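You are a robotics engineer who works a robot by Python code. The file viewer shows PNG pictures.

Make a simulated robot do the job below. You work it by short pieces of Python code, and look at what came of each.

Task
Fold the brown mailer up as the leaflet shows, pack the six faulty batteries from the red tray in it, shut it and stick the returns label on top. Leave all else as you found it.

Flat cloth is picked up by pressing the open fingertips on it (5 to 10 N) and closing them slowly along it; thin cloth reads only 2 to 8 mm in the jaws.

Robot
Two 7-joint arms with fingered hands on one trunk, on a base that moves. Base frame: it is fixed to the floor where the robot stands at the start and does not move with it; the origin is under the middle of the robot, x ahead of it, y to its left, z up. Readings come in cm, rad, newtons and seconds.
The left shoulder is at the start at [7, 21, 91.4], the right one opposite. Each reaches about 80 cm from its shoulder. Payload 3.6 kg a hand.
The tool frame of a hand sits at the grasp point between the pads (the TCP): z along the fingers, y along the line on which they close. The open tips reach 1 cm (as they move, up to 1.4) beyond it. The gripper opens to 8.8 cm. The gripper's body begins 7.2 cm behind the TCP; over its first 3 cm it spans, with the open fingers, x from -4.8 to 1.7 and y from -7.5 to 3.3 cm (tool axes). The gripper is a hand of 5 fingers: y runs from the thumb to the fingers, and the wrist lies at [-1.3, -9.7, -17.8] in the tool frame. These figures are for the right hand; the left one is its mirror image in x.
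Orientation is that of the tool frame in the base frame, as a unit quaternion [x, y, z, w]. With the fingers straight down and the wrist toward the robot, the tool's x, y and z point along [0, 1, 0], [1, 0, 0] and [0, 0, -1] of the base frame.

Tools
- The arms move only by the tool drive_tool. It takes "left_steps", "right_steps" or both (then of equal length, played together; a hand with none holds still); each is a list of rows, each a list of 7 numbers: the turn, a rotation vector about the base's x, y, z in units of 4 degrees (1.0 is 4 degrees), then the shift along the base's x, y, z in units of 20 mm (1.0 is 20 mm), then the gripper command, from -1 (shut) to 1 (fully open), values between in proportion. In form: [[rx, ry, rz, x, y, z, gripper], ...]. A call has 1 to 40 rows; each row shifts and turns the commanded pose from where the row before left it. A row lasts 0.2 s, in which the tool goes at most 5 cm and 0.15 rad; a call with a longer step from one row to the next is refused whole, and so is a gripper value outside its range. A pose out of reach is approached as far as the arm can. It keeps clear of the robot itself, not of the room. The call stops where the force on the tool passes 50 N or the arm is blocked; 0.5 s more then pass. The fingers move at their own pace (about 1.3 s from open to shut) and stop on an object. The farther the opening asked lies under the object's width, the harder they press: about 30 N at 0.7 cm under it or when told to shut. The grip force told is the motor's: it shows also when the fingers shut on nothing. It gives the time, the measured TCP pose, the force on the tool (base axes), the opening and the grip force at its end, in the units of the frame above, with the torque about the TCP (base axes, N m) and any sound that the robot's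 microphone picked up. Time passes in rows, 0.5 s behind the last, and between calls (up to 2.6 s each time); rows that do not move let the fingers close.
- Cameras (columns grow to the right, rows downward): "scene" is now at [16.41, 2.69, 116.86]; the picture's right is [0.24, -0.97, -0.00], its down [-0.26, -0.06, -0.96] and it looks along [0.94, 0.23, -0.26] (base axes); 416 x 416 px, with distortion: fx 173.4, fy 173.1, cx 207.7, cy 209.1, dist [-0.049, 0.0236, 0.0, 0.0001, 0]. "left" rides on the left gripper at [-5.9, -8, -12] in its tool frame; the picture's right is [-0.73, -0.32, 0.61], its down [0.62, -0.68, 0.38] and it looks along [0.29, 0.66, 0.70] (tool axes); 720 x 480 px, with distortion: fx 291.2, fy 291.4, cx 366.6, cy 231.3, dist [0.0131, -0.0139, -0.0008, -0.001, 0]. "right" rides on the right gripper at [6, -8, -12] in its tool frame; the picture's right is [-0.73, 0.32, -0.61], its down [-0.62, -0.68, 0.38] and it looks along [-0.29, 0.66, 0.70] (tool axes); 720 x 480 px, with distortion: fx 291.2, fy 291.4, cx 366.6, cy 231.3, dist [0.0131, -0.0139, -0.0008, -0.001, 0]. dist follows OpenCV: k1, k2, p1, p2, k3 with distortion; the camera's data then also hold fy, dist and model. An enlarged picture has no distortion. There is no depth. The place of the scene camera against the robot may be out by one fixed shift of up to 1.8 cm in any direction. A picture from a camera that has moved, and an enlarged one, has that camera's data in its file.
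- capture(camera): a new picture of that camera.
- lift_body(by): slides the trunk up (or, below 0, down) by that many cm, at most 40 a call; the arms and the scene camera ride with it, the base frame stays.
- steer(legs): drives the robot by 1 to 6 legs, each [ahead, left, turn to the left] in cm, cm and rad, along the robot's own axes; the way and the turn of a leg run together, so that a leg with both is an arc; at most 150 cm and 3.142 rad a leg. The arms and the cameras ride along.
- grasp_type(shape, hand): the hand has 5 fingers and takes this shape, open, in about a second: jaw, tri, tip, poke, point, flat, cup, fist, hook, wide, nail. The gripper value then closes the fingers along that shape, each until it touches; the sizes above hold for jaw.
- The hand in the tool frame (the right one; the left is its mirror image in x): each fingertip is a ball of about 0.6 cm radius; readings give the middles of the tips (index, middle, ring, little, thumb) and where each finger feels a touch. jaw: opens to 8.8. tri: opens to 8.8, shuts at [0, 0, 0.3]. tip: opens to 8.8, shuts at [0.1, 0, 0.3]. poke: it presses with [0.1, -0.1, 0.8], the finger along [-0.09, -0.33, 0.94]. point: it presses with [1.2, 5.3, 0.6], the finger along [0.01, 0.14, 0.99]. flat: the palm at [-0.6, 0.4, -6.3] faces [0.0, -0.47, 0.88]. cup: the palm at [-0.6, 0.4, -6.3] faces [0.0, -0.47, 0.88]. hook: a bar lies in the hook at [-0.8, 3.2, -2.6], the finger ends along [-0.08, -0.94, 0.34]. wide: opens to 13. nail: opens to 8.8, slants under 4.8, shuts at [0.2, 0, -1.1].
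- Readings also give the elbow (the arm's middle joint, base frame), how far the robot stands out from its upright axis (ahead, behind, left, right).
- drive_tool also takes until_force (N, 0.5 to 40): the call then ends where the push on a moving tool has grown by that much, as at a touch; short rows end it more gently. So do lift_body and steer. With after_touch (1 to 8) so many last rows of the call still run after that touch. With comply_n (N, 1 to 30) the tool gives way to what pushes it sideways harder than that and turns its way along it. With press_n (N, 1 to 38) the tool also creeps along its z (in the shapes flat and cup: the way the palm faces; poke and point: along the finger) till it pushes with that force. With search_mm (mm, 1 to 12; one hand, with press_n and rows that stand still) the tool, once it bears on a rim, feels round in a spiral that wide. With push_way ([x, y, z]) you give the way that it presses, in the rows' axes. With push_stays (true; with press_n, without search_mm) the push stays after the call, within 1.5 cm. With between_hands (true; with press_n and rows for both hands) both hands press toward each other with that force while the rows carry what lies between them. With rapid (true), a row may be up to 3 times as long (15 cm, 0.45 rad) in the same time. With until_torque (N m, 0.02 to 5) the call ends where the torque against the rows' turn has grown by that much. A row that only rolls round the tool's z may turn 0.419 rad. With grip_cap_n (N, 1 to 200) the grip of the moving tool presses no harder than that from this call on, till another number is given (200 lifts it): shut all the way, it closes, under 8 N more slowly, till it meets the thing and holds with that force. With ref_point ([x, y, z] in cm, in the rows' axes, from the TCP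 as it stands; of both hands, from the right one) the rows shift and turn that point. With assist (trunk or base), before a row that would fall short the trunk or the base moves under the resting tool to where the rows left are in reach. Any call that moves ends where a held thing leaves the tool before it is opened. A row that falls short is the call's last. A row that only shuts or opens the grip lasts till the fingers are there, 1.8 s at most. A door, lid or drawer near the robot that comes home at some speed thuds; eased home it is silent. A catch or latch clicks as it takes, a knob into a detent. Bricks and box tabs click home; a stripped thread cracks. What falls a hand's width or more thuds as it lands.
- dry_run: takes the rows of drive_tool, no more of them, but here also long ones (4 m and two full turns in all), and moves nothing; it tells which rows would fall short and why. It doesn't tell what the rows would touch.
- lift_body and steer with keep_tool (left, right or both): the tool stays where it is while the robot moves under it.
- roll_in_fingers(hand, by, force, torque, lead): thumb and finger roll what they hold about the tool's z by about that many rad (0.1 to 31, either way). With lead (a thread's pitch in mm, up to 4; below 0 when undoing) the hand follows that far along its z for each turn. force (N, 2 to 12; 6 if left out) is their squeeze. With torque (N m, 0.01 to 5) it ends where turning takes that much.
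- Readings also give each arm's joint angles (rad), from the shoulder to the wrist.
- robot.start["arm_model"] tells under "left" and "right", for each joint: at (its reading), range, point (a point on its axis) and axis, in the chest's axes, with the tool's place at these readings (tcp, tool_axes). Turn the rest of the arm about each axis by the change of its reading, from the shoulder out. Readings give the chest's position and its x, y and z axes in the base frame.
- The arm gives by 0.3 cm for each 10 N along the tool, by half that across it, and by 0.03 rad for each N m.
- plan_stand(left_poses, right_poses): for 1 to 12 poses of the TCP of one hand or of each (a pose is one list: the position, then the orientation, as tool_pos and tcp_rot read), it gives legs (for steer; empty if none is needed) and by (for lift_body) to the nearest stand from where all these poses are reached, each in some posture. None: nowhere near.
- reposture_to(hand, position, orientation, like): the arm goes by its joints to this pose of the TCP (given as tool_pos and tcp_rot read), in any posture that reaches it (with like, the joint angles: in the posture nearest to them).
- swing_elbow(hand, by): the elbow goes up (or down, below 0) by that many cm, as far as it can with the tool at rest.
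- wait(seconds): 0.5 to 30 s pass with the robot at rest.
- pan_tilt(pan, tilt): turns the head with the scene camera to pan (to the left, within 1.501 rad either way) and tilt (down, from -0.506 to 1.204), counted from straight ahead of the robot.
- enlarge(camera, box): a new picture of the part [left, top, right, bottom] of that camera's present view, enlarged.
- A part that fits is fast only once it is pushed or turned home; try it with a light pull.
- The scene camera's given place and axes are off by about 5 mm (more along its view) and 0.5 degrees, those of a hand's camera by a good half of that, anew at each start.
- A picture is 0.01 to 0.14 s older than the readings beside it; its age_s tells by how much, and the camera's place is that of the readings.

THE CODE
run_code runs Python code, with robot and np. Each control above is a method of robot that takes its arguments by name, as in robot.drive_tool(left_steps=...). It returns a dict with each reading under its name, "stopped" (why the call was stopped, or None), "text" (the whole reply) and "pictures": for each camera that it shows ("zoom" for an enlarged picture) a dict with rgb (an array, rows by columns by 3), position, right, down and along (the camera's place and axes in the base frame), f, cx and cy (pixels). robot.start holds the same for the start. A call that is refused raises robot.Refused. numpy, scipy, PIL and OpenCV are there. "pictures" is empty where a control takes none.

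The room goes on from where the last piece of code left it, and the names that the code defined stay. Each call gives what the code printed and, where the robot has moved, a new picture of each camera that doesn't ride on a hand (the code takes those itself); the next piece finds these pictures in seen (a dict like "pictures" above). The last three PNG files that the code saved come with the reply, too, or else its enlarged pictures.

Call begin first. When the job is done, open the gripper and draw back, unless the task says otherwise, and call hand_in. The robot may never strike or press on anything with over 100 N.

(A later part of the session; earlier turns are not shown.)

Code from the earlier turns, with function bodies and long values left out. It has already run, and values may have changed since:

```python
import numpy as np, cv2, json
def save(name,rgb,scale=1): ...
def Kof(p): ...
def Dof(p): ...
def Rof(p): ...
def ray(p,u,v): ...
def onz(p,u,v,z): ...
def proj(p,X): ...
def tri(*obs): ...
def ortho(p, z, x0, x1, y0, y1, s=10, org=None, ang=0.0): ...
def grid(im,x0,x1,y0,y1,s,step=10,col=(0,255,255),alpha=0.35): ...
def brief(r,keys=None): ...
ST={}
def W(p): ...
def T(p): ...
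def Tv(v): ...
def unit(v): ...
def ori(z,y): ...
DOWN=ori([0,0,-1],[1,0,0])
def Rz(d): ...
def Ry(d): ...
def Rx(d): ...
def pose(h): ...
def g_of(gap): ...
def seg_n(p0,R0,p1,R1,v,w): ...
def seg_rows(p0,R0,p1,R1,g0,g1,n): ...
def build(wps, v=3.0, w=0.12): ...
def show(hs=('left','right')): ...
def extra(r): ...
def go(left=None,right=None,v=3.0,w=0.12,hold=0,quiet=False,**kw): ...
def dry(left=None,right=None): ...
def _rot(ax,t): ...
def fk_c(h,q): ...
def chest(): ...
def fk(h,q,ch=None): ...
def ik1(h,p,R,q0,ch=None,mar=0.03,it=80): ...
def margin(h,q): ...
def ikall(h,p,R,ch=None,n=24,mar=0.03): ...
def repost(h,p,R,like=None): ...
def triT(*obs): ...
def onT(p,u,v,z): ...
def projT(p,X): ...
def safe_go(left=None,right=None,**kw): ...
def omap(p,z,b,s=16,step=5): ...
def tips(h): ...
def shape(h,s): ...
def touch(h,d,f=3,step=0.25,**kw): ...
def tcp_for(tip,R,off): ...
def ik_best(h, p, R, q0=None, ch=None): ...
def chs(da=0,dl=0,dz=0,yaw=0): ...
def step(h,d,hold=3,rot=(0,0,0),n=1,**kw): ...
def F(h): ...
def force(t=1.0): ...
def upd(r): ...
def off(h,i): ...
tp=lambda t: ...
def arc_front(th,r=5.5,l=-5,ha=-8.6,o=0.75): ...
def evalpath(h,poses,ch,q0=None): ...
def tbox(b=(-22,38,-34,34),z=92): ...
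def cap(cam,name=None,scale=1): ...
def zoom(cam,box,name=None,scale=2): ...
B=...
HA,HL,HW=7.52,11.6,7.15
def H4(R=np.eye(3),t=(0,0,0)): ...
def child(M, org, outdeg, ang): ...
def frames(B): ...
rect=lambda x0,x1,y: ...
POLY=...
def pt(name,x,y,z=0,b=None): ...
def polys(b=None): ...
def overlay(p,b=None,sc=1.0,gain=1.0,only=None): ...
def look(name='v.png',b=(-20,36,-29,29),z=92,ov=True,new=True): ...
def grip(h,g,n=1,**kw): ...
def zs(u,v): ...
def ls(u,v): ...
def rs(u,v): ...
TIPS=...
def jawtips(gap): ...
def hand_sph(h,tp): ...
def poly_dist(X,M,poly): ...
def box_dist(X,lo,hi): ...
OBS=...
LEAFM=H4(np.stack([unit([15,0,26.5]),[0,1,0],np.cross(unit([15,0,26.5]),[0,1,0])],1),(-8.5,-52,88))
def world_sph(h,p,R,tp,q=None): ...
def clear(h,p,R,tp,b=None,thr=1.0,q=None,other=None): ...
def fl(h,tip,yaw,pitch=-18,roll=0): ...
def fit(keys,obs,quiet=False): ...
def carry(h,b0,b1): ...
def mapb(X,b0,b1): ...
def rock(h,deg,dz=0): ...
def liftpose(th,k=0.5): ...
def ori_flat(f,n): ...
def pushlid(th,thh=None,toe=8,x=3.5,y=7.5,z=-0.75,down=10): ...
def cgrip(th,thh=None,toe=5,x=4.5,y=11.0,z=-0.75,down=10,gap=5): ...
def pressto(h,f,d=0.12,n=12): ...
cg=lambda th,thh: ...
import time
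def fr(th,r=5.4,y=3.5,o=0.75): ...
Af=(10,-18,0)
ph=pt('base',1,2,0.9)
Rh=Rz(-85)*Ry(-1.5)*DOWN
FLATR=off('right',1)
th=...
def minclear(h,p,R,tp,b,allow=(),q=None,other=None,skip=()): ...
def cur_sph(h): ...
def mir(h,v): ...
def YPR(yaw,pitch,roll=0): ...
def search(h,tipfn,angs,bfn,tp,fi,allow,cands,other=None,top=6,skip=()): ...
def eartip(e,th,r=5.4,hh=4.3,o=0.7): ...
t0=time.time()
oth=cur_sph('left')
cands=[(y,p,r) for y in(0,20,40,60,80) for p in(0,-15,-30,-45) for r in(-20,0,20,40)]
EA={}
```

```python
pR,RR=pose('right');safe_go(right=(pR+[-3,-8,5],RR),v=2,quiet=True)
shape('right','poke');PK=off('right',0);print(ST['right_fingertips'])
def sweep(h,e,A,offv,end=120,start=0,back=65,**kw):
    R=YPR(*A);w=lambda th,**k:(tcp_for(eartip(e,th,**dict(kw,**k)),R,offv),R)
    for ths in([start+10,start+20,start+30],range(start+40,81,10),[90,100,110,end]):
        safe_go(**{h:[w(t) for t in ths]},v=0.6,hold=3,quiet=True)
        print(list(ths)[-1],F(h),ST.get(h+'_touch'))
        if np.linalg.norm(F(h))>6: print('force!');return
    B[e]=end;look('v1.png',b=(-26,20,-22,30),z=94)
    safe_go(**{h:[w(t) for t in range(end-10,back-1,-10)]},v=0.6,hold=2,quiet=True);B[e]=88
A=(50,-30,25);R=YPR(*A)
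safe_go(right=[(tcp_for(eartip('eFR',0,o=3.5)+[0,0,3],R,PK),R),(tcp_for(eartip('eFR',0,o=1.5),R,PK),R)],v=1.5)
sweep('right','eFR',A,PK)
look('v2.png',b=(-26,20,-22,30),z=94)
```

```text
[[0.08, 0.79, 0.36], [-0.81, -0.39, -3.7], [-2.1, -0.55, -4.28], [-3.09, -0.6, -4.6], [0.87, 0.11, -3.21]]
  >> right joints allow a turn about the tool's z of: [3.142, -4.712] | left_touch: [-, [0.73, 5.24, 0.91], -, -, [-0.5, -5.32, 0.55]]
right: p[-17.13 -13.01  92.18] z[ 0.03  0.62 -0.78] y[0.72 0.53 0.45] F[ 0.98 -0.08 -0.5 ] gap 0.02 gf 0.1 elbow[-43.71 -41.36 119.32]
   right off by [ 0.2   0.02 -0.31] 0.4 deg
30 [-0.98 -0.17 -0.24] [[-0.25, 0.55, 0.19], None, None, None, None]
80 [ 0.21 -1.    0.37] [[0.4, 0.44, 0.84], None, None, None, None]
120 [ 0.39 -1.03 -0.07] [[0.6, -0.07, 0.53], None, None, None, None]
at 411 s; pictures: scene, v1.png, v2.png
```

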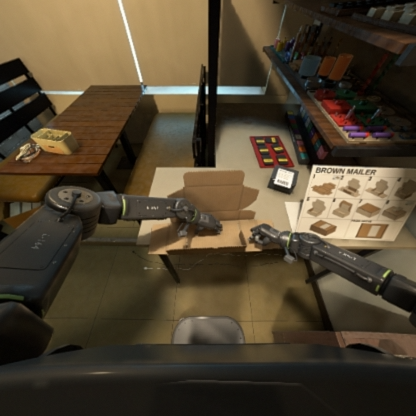

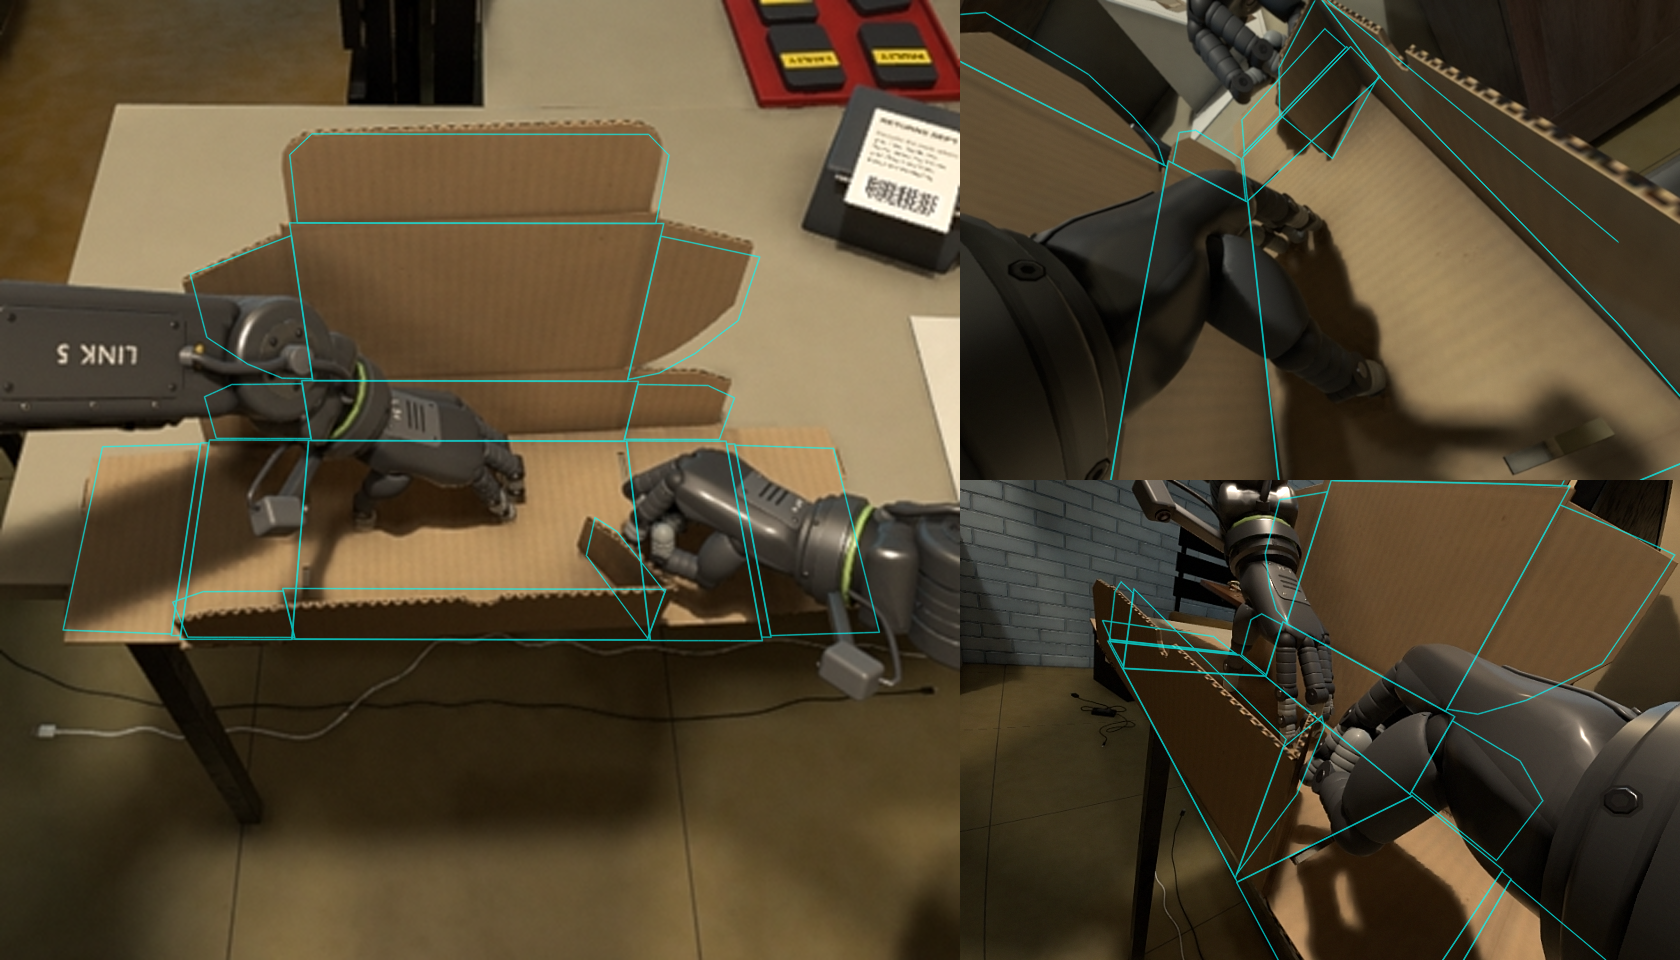

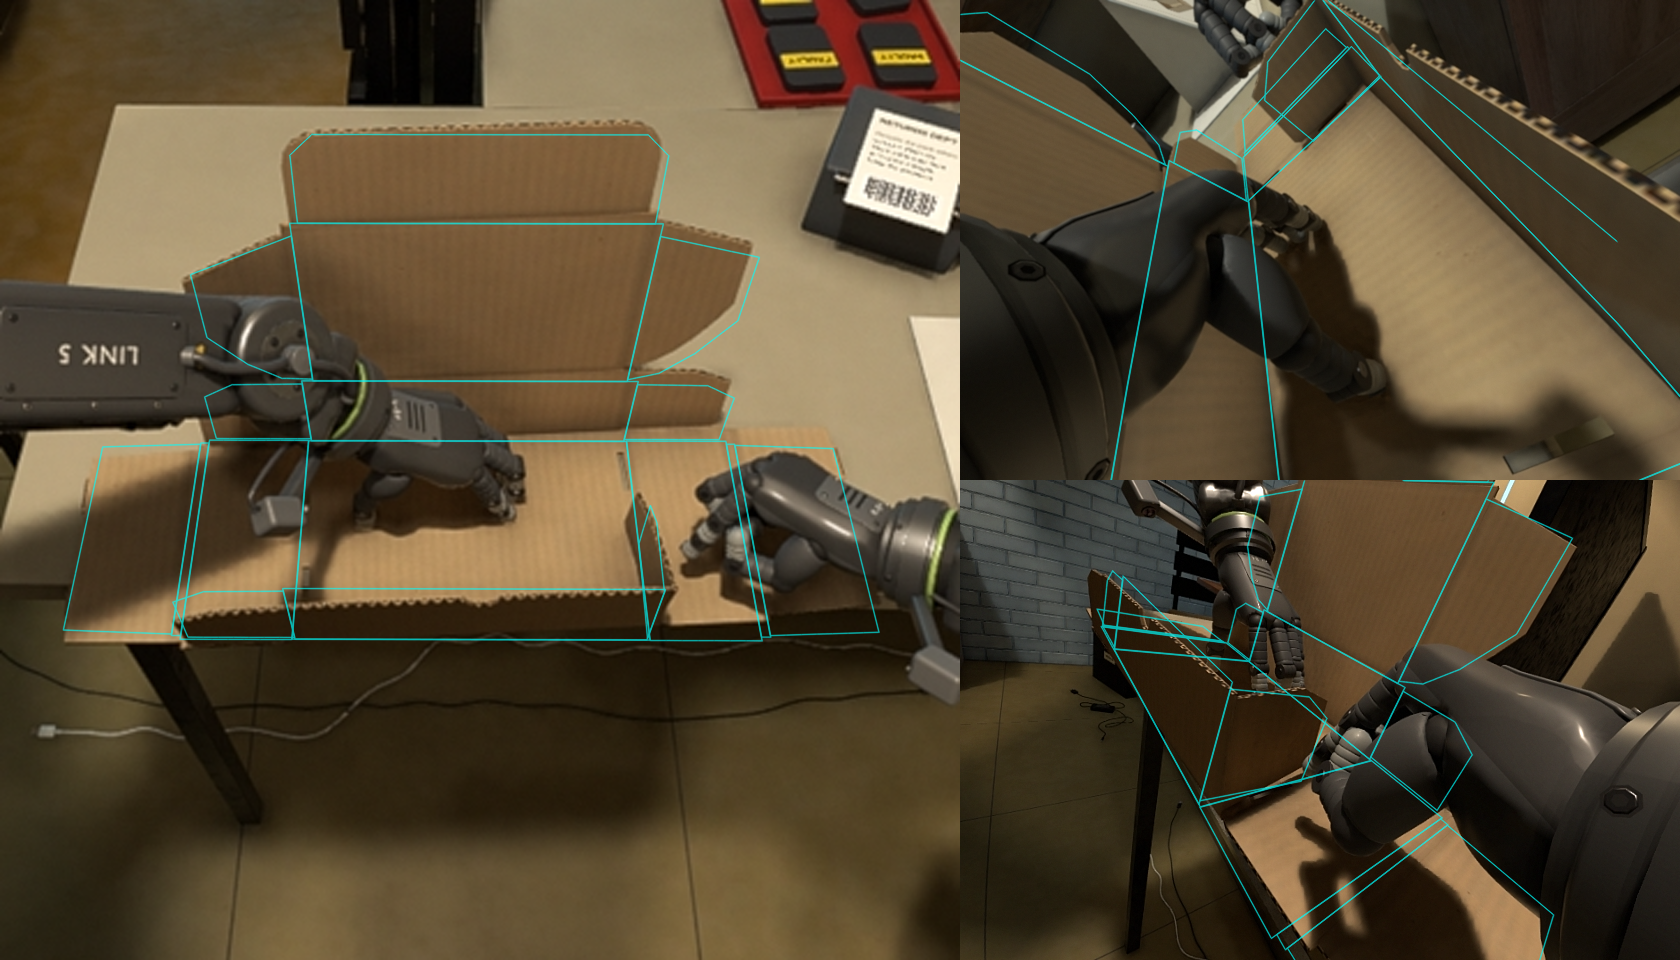

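```python
fit(['a','l','yaw','back'],[(('r2R',7.1,6.95),zs(829,428)),(('r2L',7.1,6.95),zs(63,642)),(('base',HA,-HL),zs(623,429)),(('lid',14.7,10.65),zs(283,224)),(('lid',14.7,-10.65),zs(657,213)),(('eBR',6.9,5.3),zs(731,380))])
B['front']=90
A=(30,-30,10);R=YPR(*A)
pR,RR=pose('right')
w0=eartip('eBR',-8,r=5.6,hh=4.0)
path=[w0+[-3,-5,5],w0+[0.5,-3.5,2],w0+[0.5,-1.5,0.5],w0]
for t in path: print(minclear('right',tcp_for(t,R,PK),R,TIPS['poke'],B))
safe_go(right=[(pR+[0,-1,4],RR)]+[(tcp_for(t,R,PK),R) for t in path],v=1.2)
look(b=(-26,20,-22,30),z=94)
```

```text
{'a': -7.67, 'l': 4.35, 'yaw': 2.91, 'back': 87.13} res [-1.5  0.4  2.2 -0.4 -0.4  0.4  0.8  0.1 -0.1 -0.2 -1.4  1.2]
(4.56, 'eBR/f0')
(1.8, 'eBR/f0')
(0.85, 'eBR/f0')
(0.45, 'eBR/f0')
  >> right joints allow a turn about the tool's z of: [2.793, -4.887] | left_touch: [-, [0.67, 5.23, 0.98], -, -, [-0.38, -5.27, 0.56]] | right_touch: [[0.66, 0.3, -2.14], -, -, -, -]
right: p[  1.73 -12.53  92.07] z[ 0.36  0.39 -0.85] y[0.79 0.36 0.49] F[ 0.07 -0.19 -0.3 ] gap 0.02 gf 0.1 elbow[-35.39 -35.27 115.59]
at 421 s; pictures: scene, v.png
```

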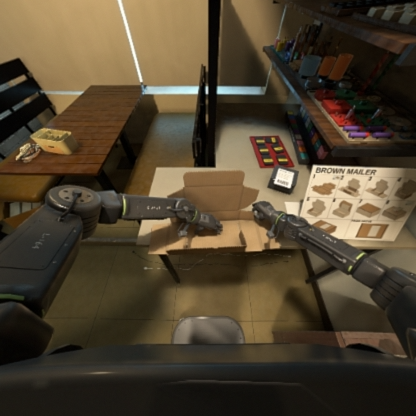

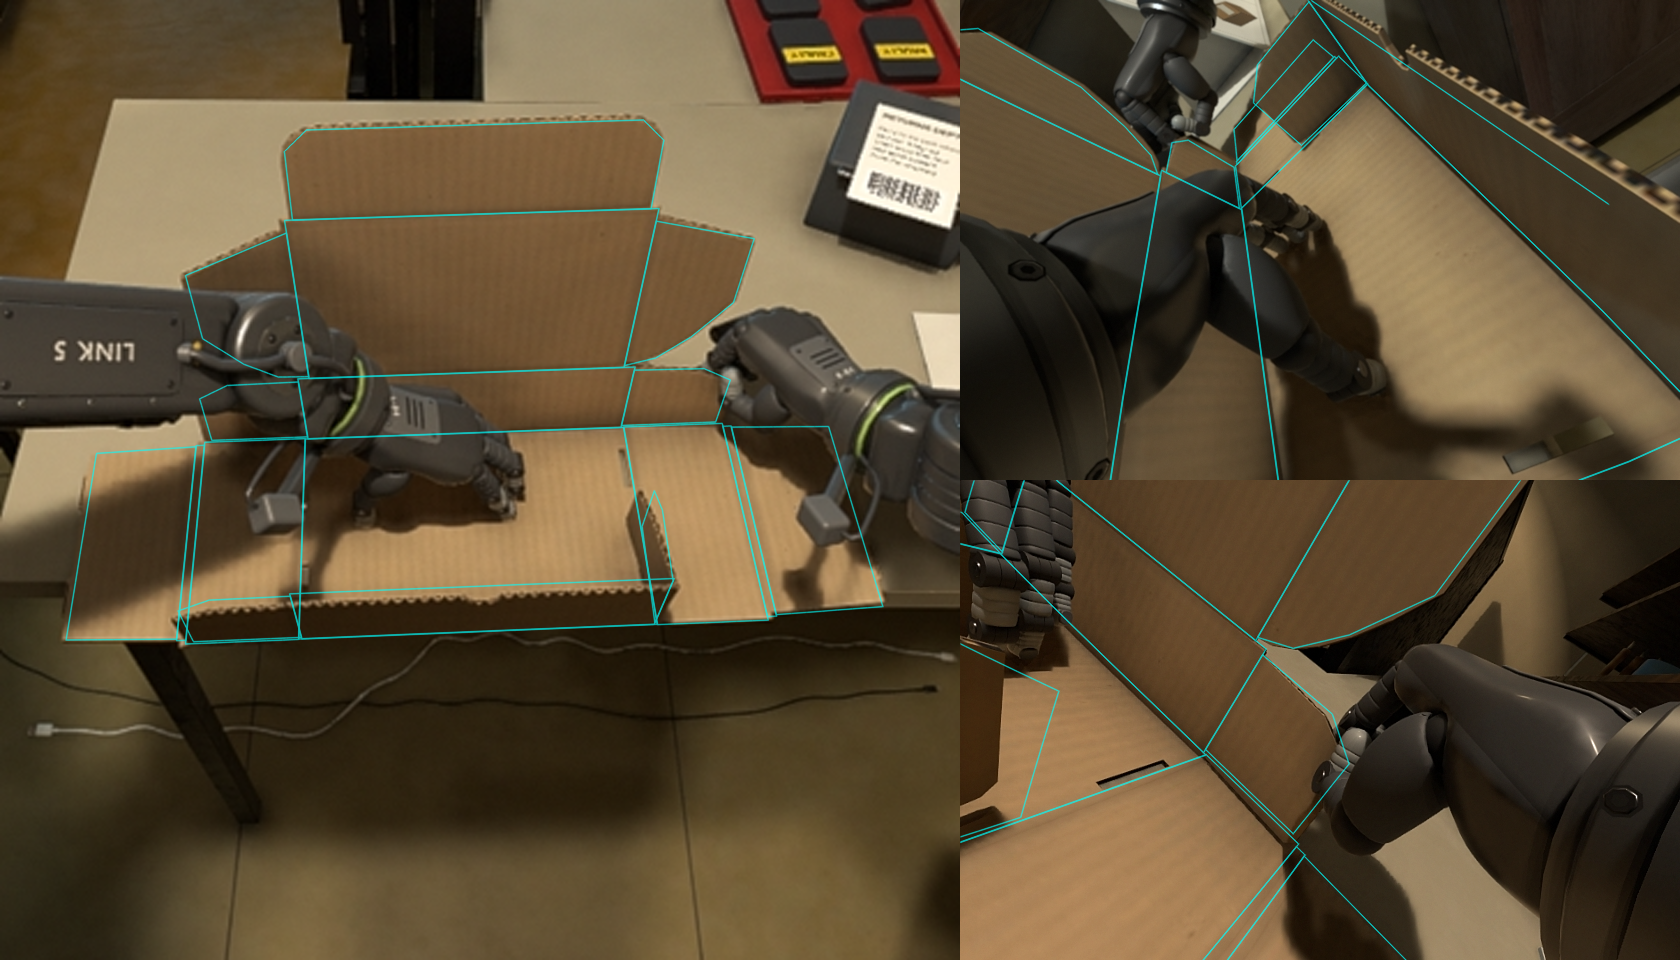

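```python
B.update(front=86,eFR=96)
sweep('right','eBR',A,PK,end=115,r=5.5,hh=4.0,back=65)
look('v2.png',b=(-26,20,-22,30),z=94)
```

```text
30 [ 1.66 -0.85 -0.3 ] [[0.65, 0.52, -1.43], None, None, None, None]
80 [ 0.81 -0.53 -0.06] [[0.71, -0.09, 0.23], None, None, None, None]
115 [-0.07 -0.95  0.13] [[0.44, 0.59, 0.92], None, None, None, None]
at 441 s; pictures: scene, v1.png, v2.png
```

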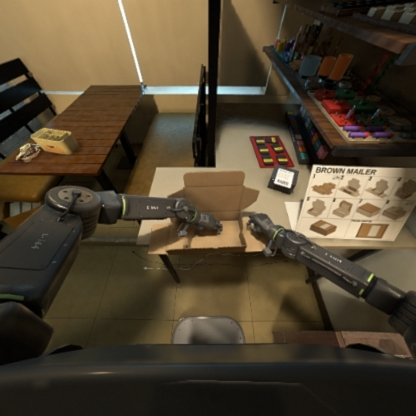

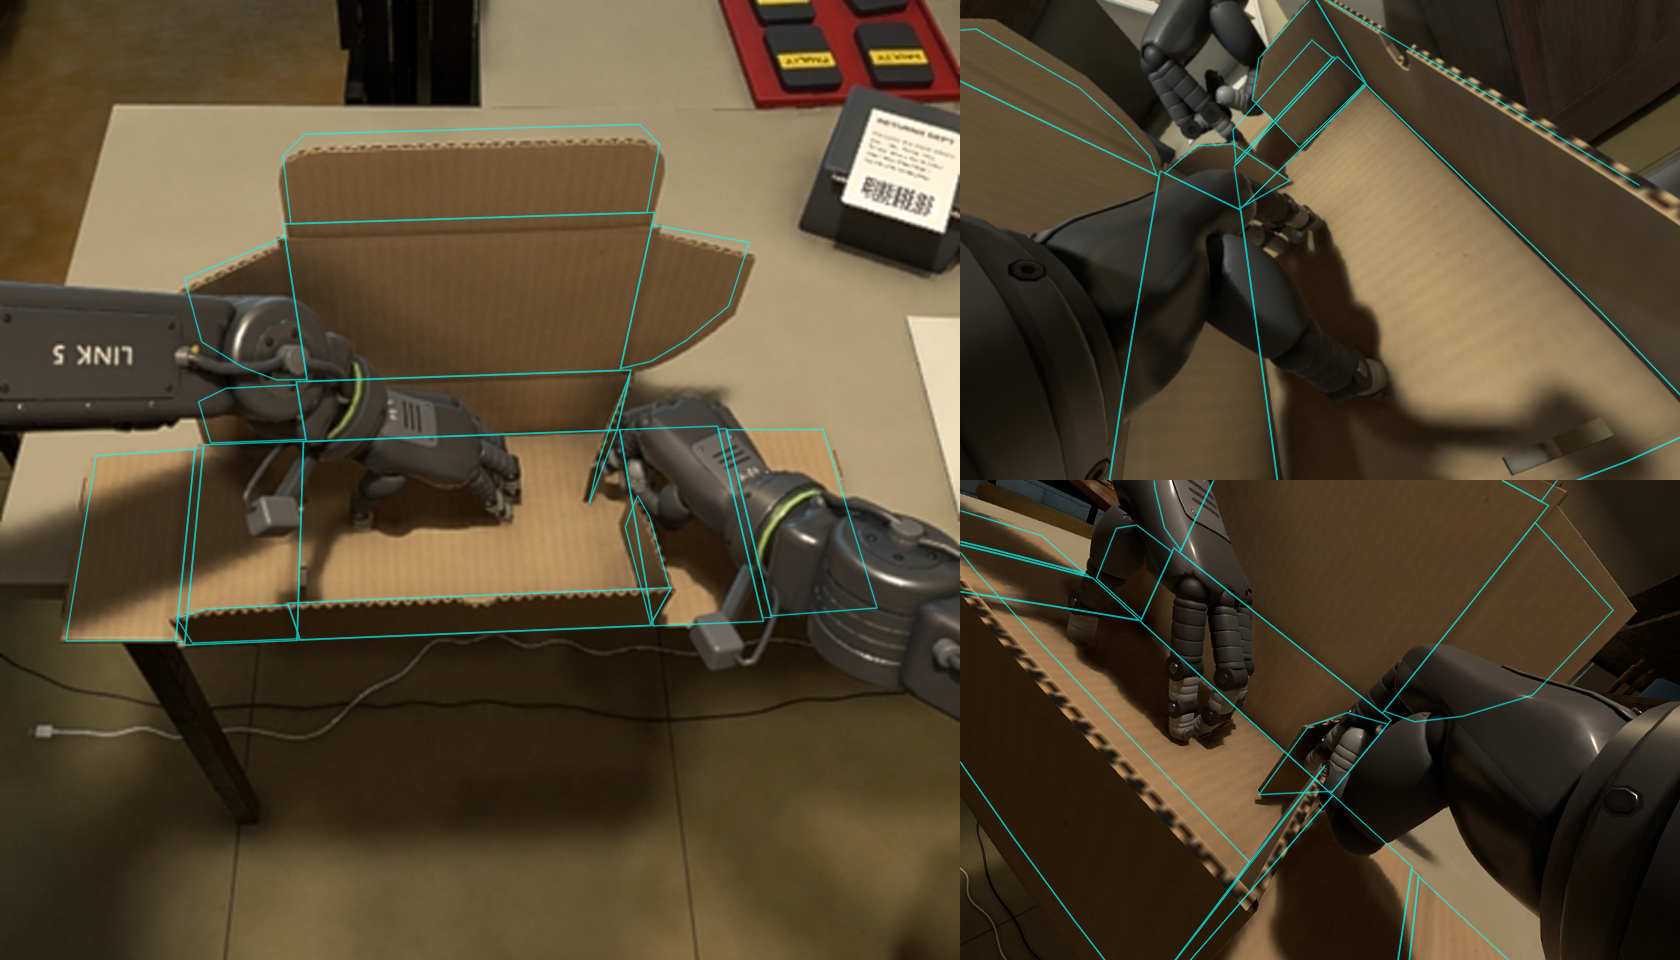

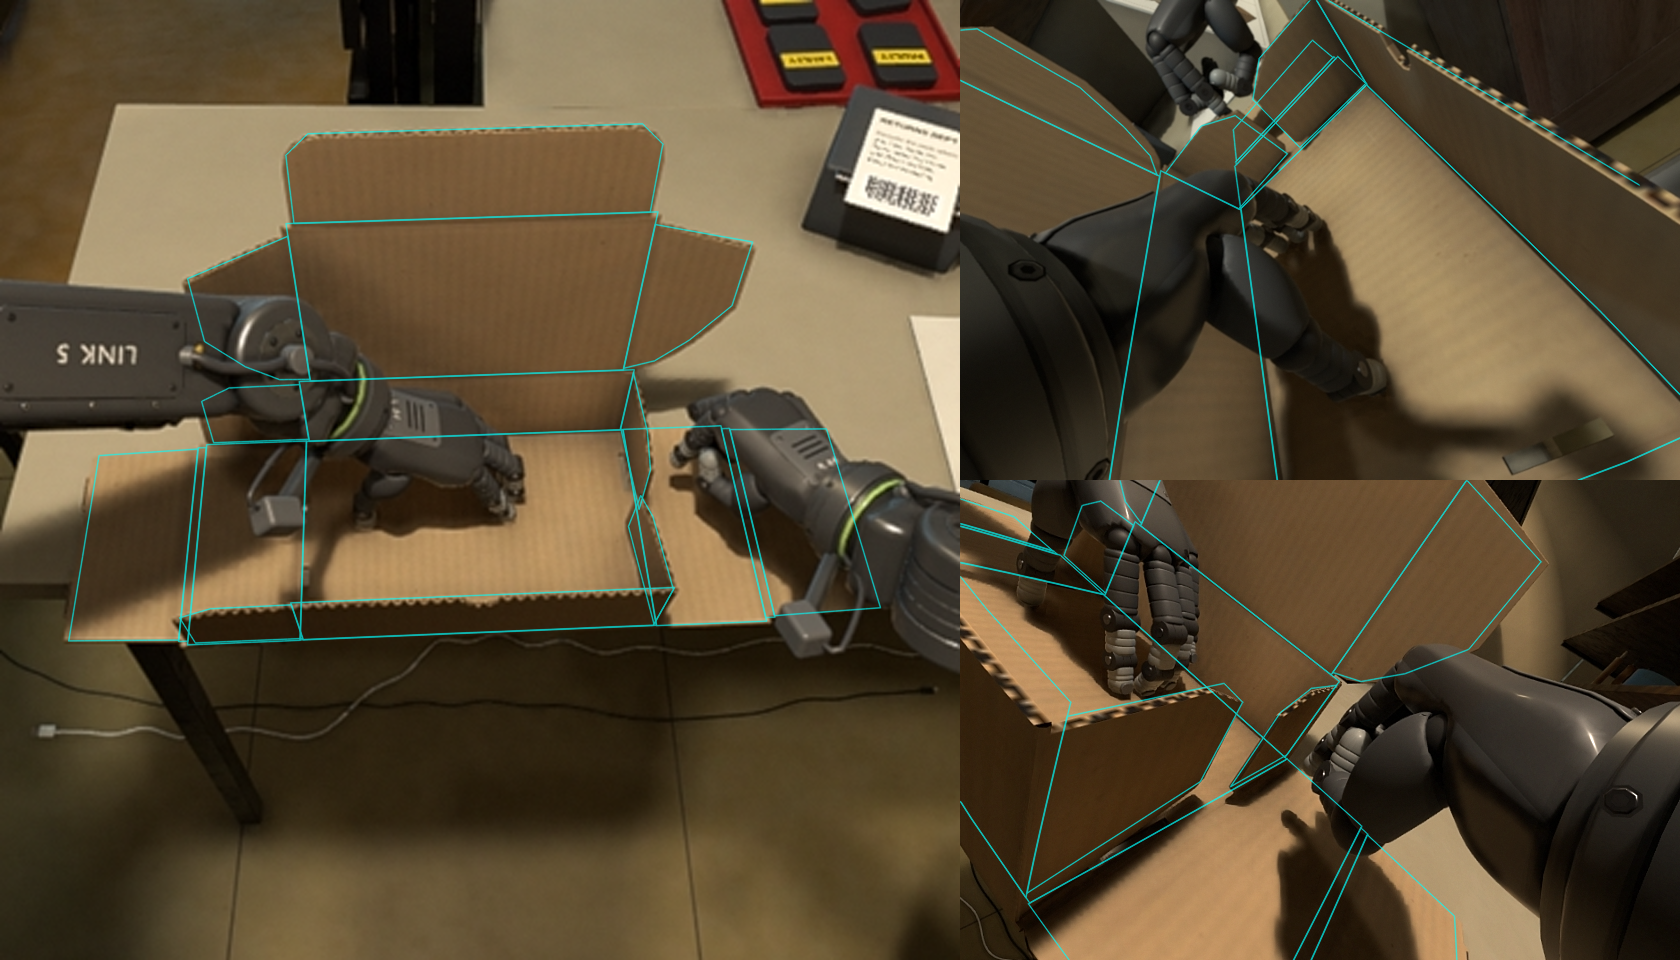

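```python
oth=cur_sph('left')
A=search('right',lambda t:eartip('eFR',t,r=5.0,hh=4.6,o=-0.7),(105,96,60),lambda t:dict(B,eFR=min(t,96)),TIPS['poke'],0,[('eFR','f0',2.0)],[(y,p,r) for y in(20,40,60,80) for p in(10,0,-15,-30) for r in(-20,0,20)],other=oth,top=4)
R=YPR(*A);pR,RR=pose('right')
w=lambda th,dz=0:(tcp_for(eartip('eFR',th,r=5.0,hh=4.6,o=-0.7)+[0,0,dz],R,PK),R)
safe_go(right=[(pR+[0,0,5],RR),w(106,4.5),w(106)],v=1.0,quiet=True);print(ST.get('right_touch'))
safe_go(right=[w(t) for t in(95,85,75,67,61)],v=0.5,hold=3,quiet=True);print(F('right'),ST.get('right_touch'))
B['eFR']=61;look('v1.png',b=(-26,20,-22,30),z=94)
safe_go(right=[w(t) for t in(70,80,90,98)]+[w(98,5)],v=0.6,hold=1,quiet=True)
B['eFR']=88;look('v2.png',b=(-26,20,-22,30),z=94)
```

```text
((20, 10, 0), 0.51, (1.39, 'eBR/f2'))
   ((40, 10, 0), 0.65, (1.38, 'eFR/thumb'))
   ((60, 10, 0), 0.72, (1.29, 'eFR/thumb'))
   ((20, 0, 0), 0.52, (1.19, 'eFR/thumb'))
None
[0.13 0.14 0.12] [[-0.05, -0.56, 0.25], None, None, None, None]
at 461 s; pictures: scene, v1.png, v2.png
```

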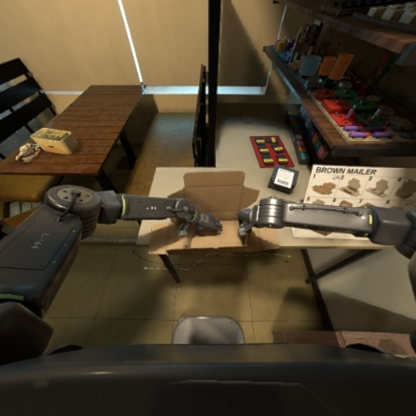

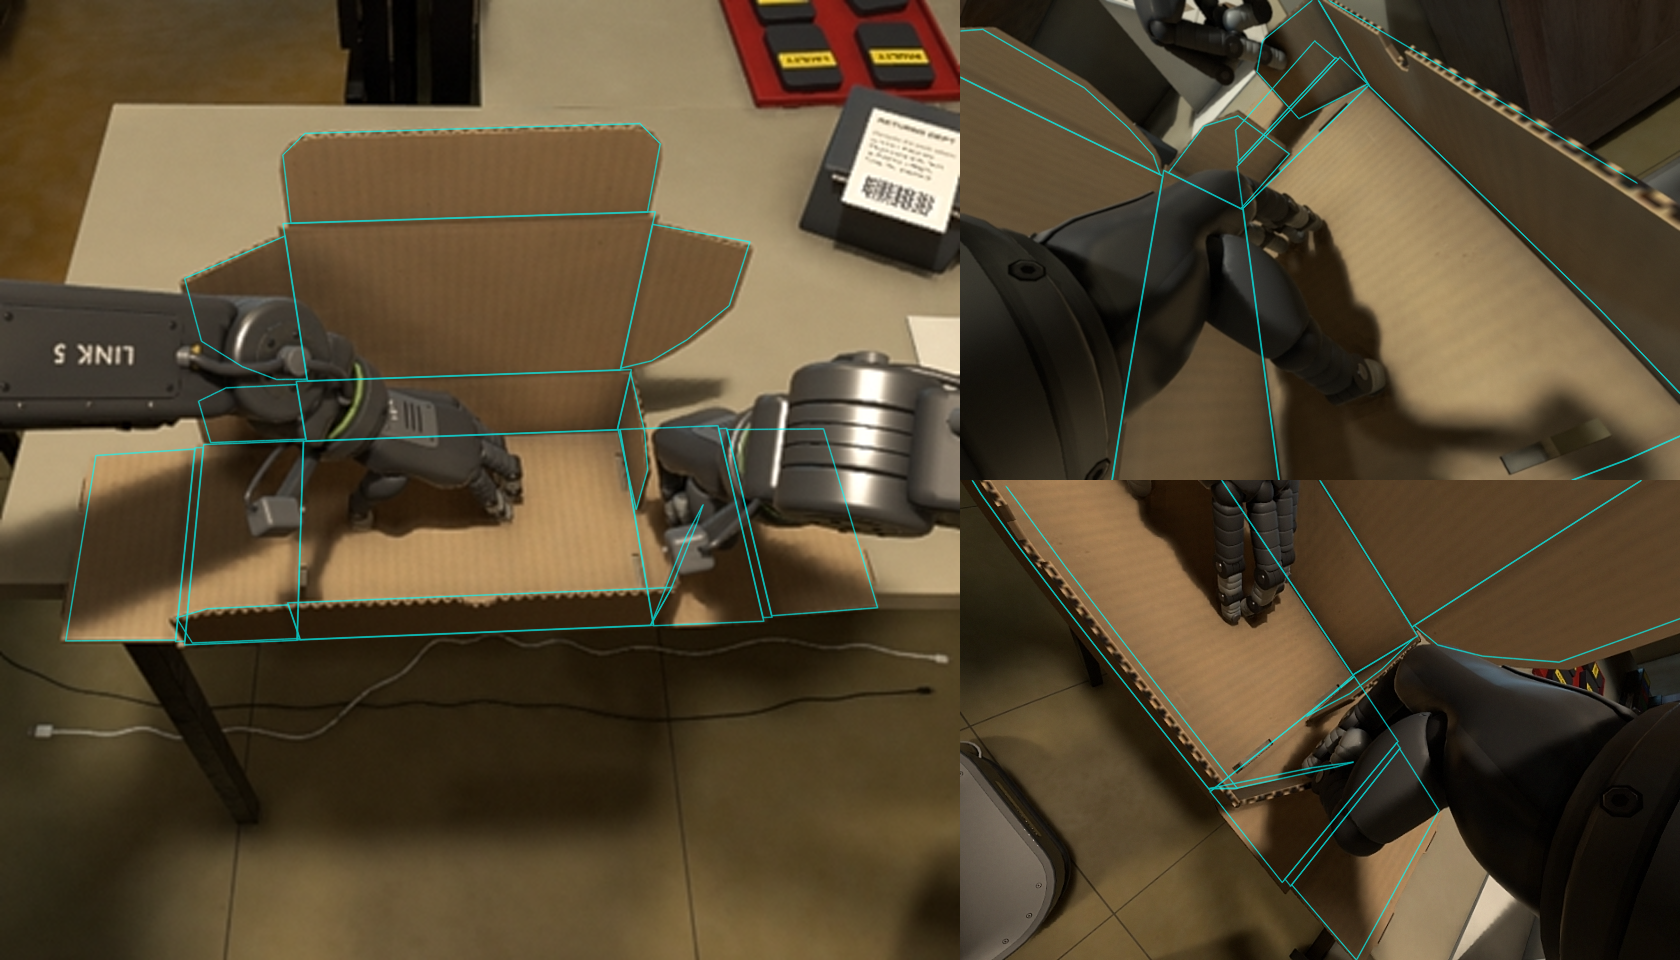

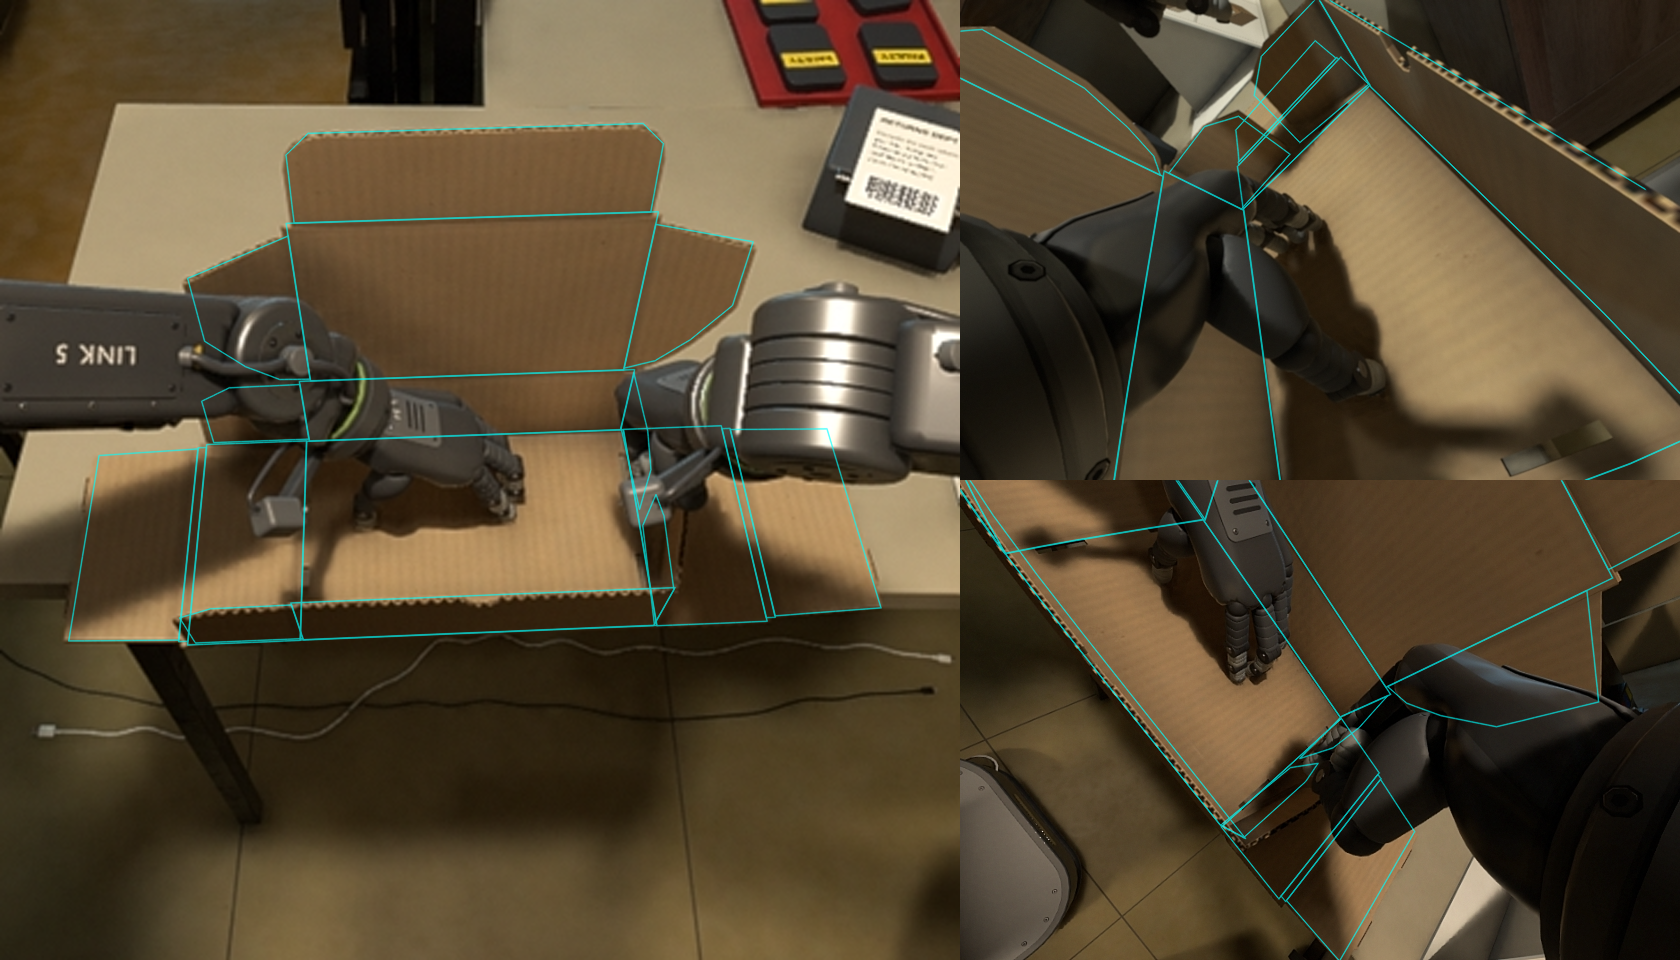

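```python
A=(50,-30,25);R=YPR(*A)
w=lambda th,dz=0:(tcp_for(eartip('eFR',th)+[0,0,dz],R,PK),R)
safe_go(right=[w(55,5),w(55)],v=1.2,quiet=True)
safe_go(right=[w(t) for t in(65,75,85,95,103,111)],v=0.5,hold=4,quiet=True);print(F('right'),ST.get('right_touch'))
safe_go(right=[w(t) for t in(100,90,80,70,60)],v=0.6,hold=1,quiet=True)
pR,RR=pose('right');safe_go(right=(pR+[-1,-4,6],RR),v=1.5,quiet=True)
B['eFR']=86;look('v2.png',b=(-26,20,-22,30),z=94)
```

```text
[ 0.58 -0.53 -0.22] [[0.45, 0.11, 0.82], None, None, None, None]
at 478 s; pictures: scene, v2.png
```

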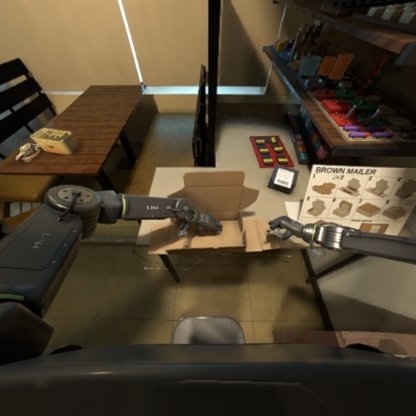

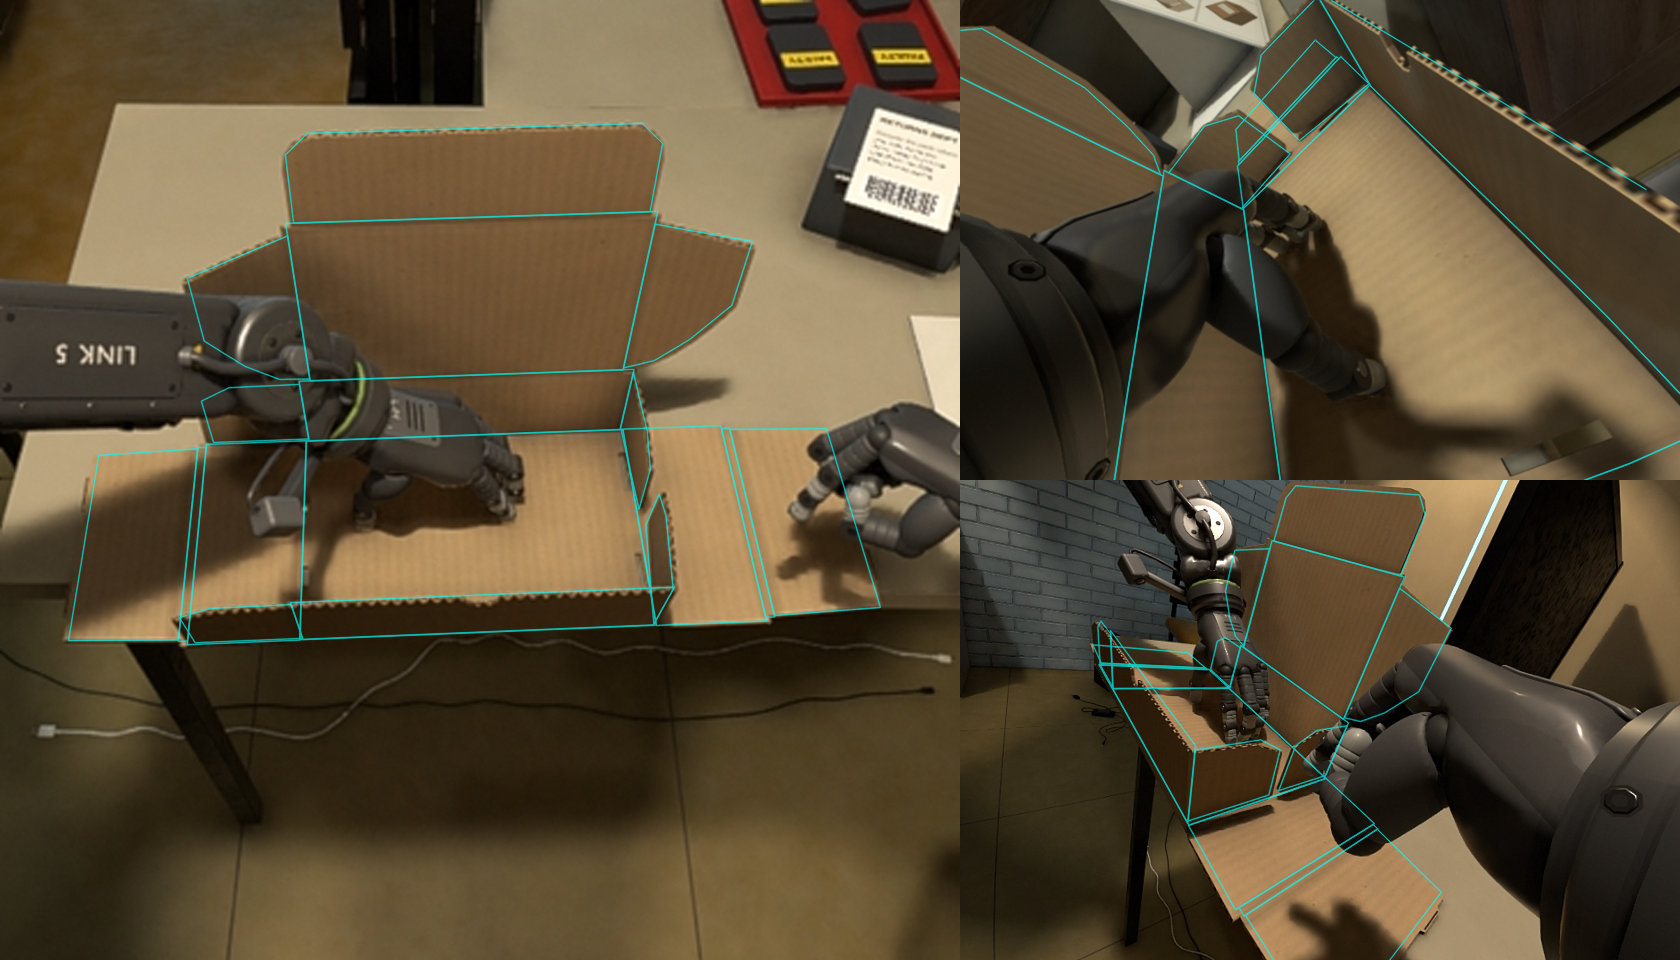

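```python
B['eFR']=84
pL,RL=pose('left')
safe_go(left=[(pL+[0,0,3],RL),(pL+[-1,2,10],RL),([-18,27,101],YPR(-50,-30,-25))],v=2,quiet=True)
shape('left','poke');PKL=off('left',0);print(PKL)
pR,RR=pose('right');safe_go(right=(pR+[0,0,4],RR),quiet=True)
shape('right','jaw')
ph=pt('base',1,-1,0.9);Rh=YPR(85+B['yaw'],-1.5)
q,m=ik_best('right',ph,Rh);print(m,clear('right',ph,Rh,TIPS['jaw'],thr=1.5,q=q))
safe_go(right=[(ph+[-3,-9,12],YPR(75,-15)),(ph+[-1,-1,10],Rh),(ph+[0,0,1],Rh)],v=2.5,grip_cap_n=200)
touch('right',[0,0,-2],f=3,step=0.1);pressto('right',12);print(ST.get('right_touch'))
oth=cur_sph('right')
for e,A in(('eFL',(-50,-30,-25)),('eBL',(-30,-30,-10)),('eBL',(-45,-35,-10))):
    print(e,search('left',lambda t:eartip(e,t),(0,45,90,115),lambda t:dict(B,**{e:t}),TIPS['poke'],0,[(e,'f0',2.0)],[A],other=oth))
look('v2.png',b=(-26,20,-22,30),z=94)
```

```text
[-0.13  0.61  0.42]
0.8012108051699062 base/f0:0.1 base/f1:0.1 base/f2:0.4 base/thumb:-0.0 table/f0:0.3 table/f1:0.2 table/f2:0.5 table/thumb:0.1
  >> right joints allow a turn about the tool's z of: [3.316, -1.222]
right: p[-6.4   3.57 90.4 ] z[-0.    0.03 -1.  ] y[0.04 1.   0.03] F[-0.82 -0.08  0.1 ] gap 8.72 gf 0.1 elbow[-18.16 -20.58 130.86]
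   right off by [0.23 0.17 0.27] 0.3 deg
  >> right joints allow a turn about the tool's z of: [3.316, -1.047] | stopped in row 17 (right hand): the force on the tool changed by as much as was asked; the commanded pose now lies on the row's line, as far along as the tool got | right_touch: [-, -, -, -, [-0.02, -5.01, 0.7]]
right: p[-6.39  3.52 89.22] z[-0.    0.03 -1.  ] y[0.04 1.   0.03] F[-0.13  0.38  0.5 ] gap 8.72 gf 0.1 elbow[-18.76 -20.63 129.33]
press right [ 1.56  0.67 14.1 ] [-6.54  3.34 89.1 ]
[None, [-0.81, 5.33, 0.93], None, None, [0.3, -5.31, 0.58]]
   ((-50, -30, -25), 0.77, (1.44, 'eFL/f0'))
eFL (-50, -30, -25)
   ((-30, -30, -10), 0.78, (1.27, 'eBL/thumb'))
eBL (-30, -30, -10)
   ((-45, -35, -10), 0.94, (0.95, 'fL/f3'))
eBL (-45, -35, -10)
at 504 s; pictures: scene, v2.png
```

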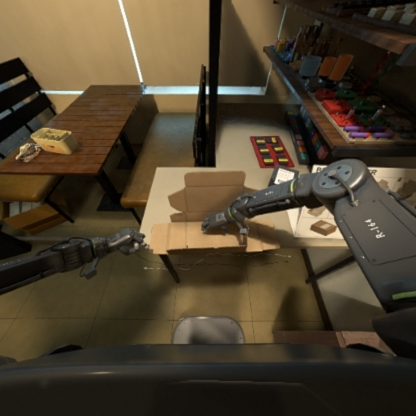

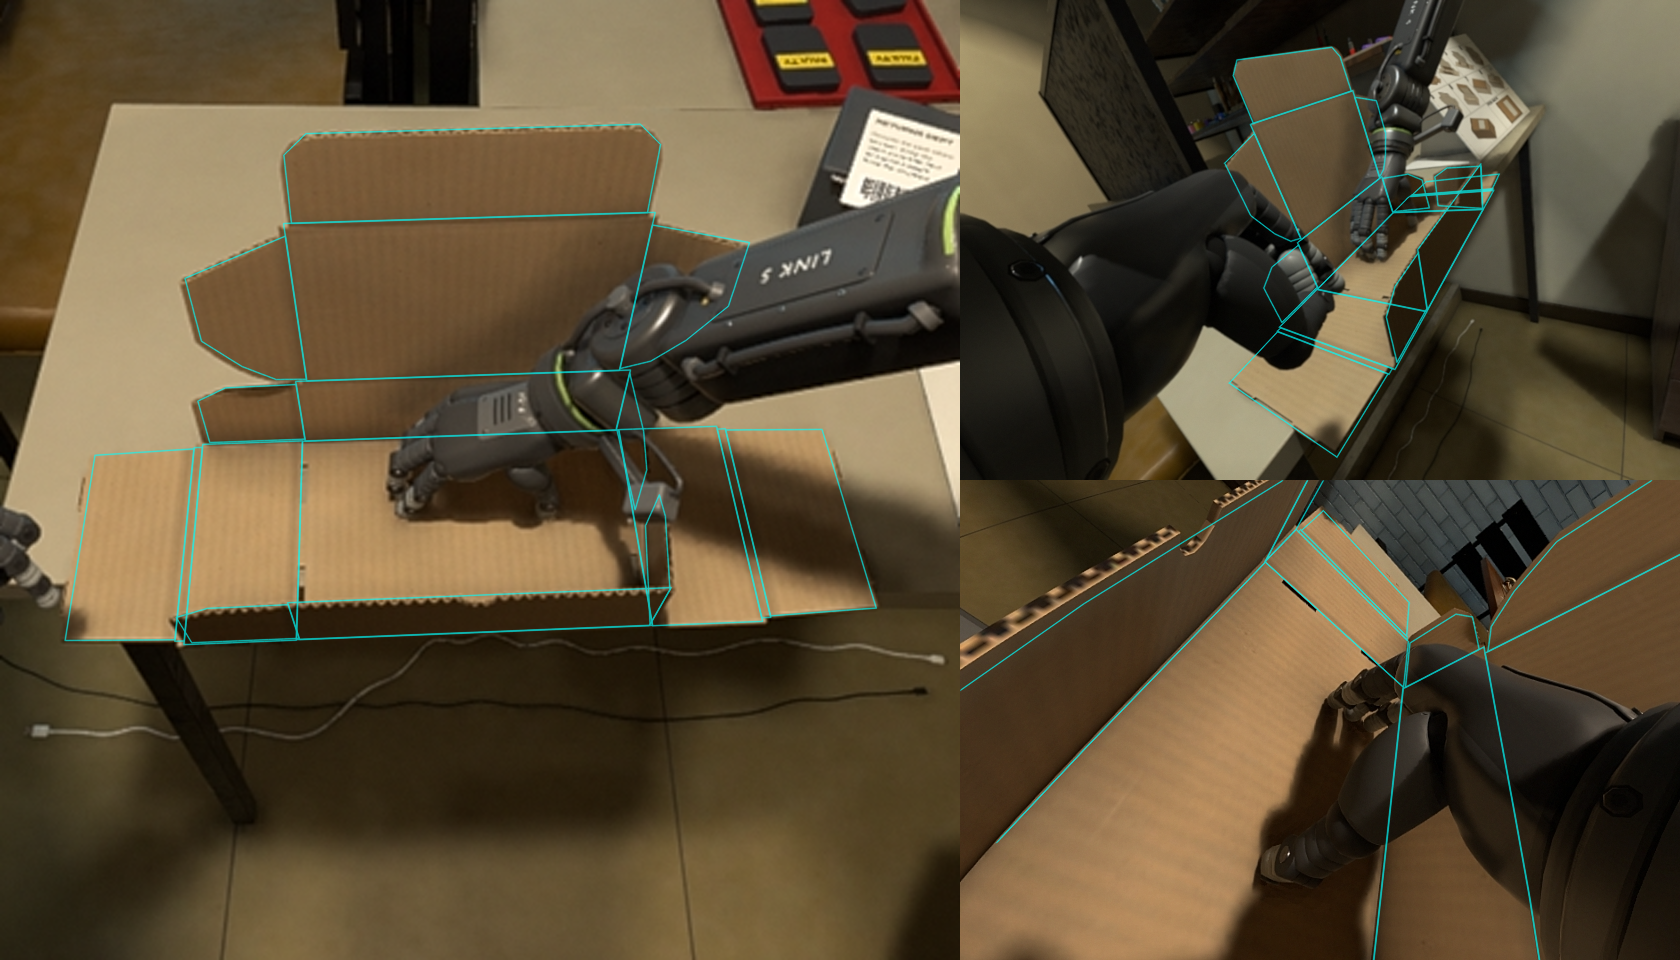

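```python
A=(-50,-30,-25);R=YPR(*A)
safe_go(left=[(tcp_for(eartip('eFL',0,o=3.5)+[0,0,3],R,PKL),R),(tcp_for(eartip('eFL',0,o=1.5),R,PKL),R)],v=1.5,quiet=True)
sweep('left','eFL',A,PKL,end=113,back=60)
A=(-30,-30,-10);R=YPR(*A)
pL,RL=pose('left')
w0=eartip('eBL',-8,r=5.6,hh=4.0)
path=[w0+[-3,5,5],w0+[0.5,3.5,2],w0+[0.5,1.5,0.5],w0]
safe_go(left=[(pL+[0,1,4],RL)]+[(tcp_for(t,R,PKL),R) for t in path],v=1.2)
look('v2.png',b=(-26,20,-22,30),z=94)
```

```text
30 [-0.33  0.19  0.12] [[0.04, 0.71, -0.91], None, None, None, None]
80 [-0.77  0.94 -0.24] [[-0.56, -0.02, 0.27], None, None, None, None]
113 [-0.27  0.74  0.06] [[-0.47, -0.37, 0.76], None, None, None, None]
  >> left joints allow a turn about the tool's z of: [4.887, -1.745] | right_touch: [-, [-0.83, 5.3, 0.91], -, -, [0.4, -5.34, 0.64]]
left: p[ 0.21 22.17 92.29] z[ 0.36 -0.38 -0.85] y[ 0.79 -0.36  0.49] F[0.31 0.32 0.3 ] gap 0.04 gf 0.0 elbow[-36.65  46.65 114.73]
at 533 s; pictures: scene, v1.png, v2.png
```

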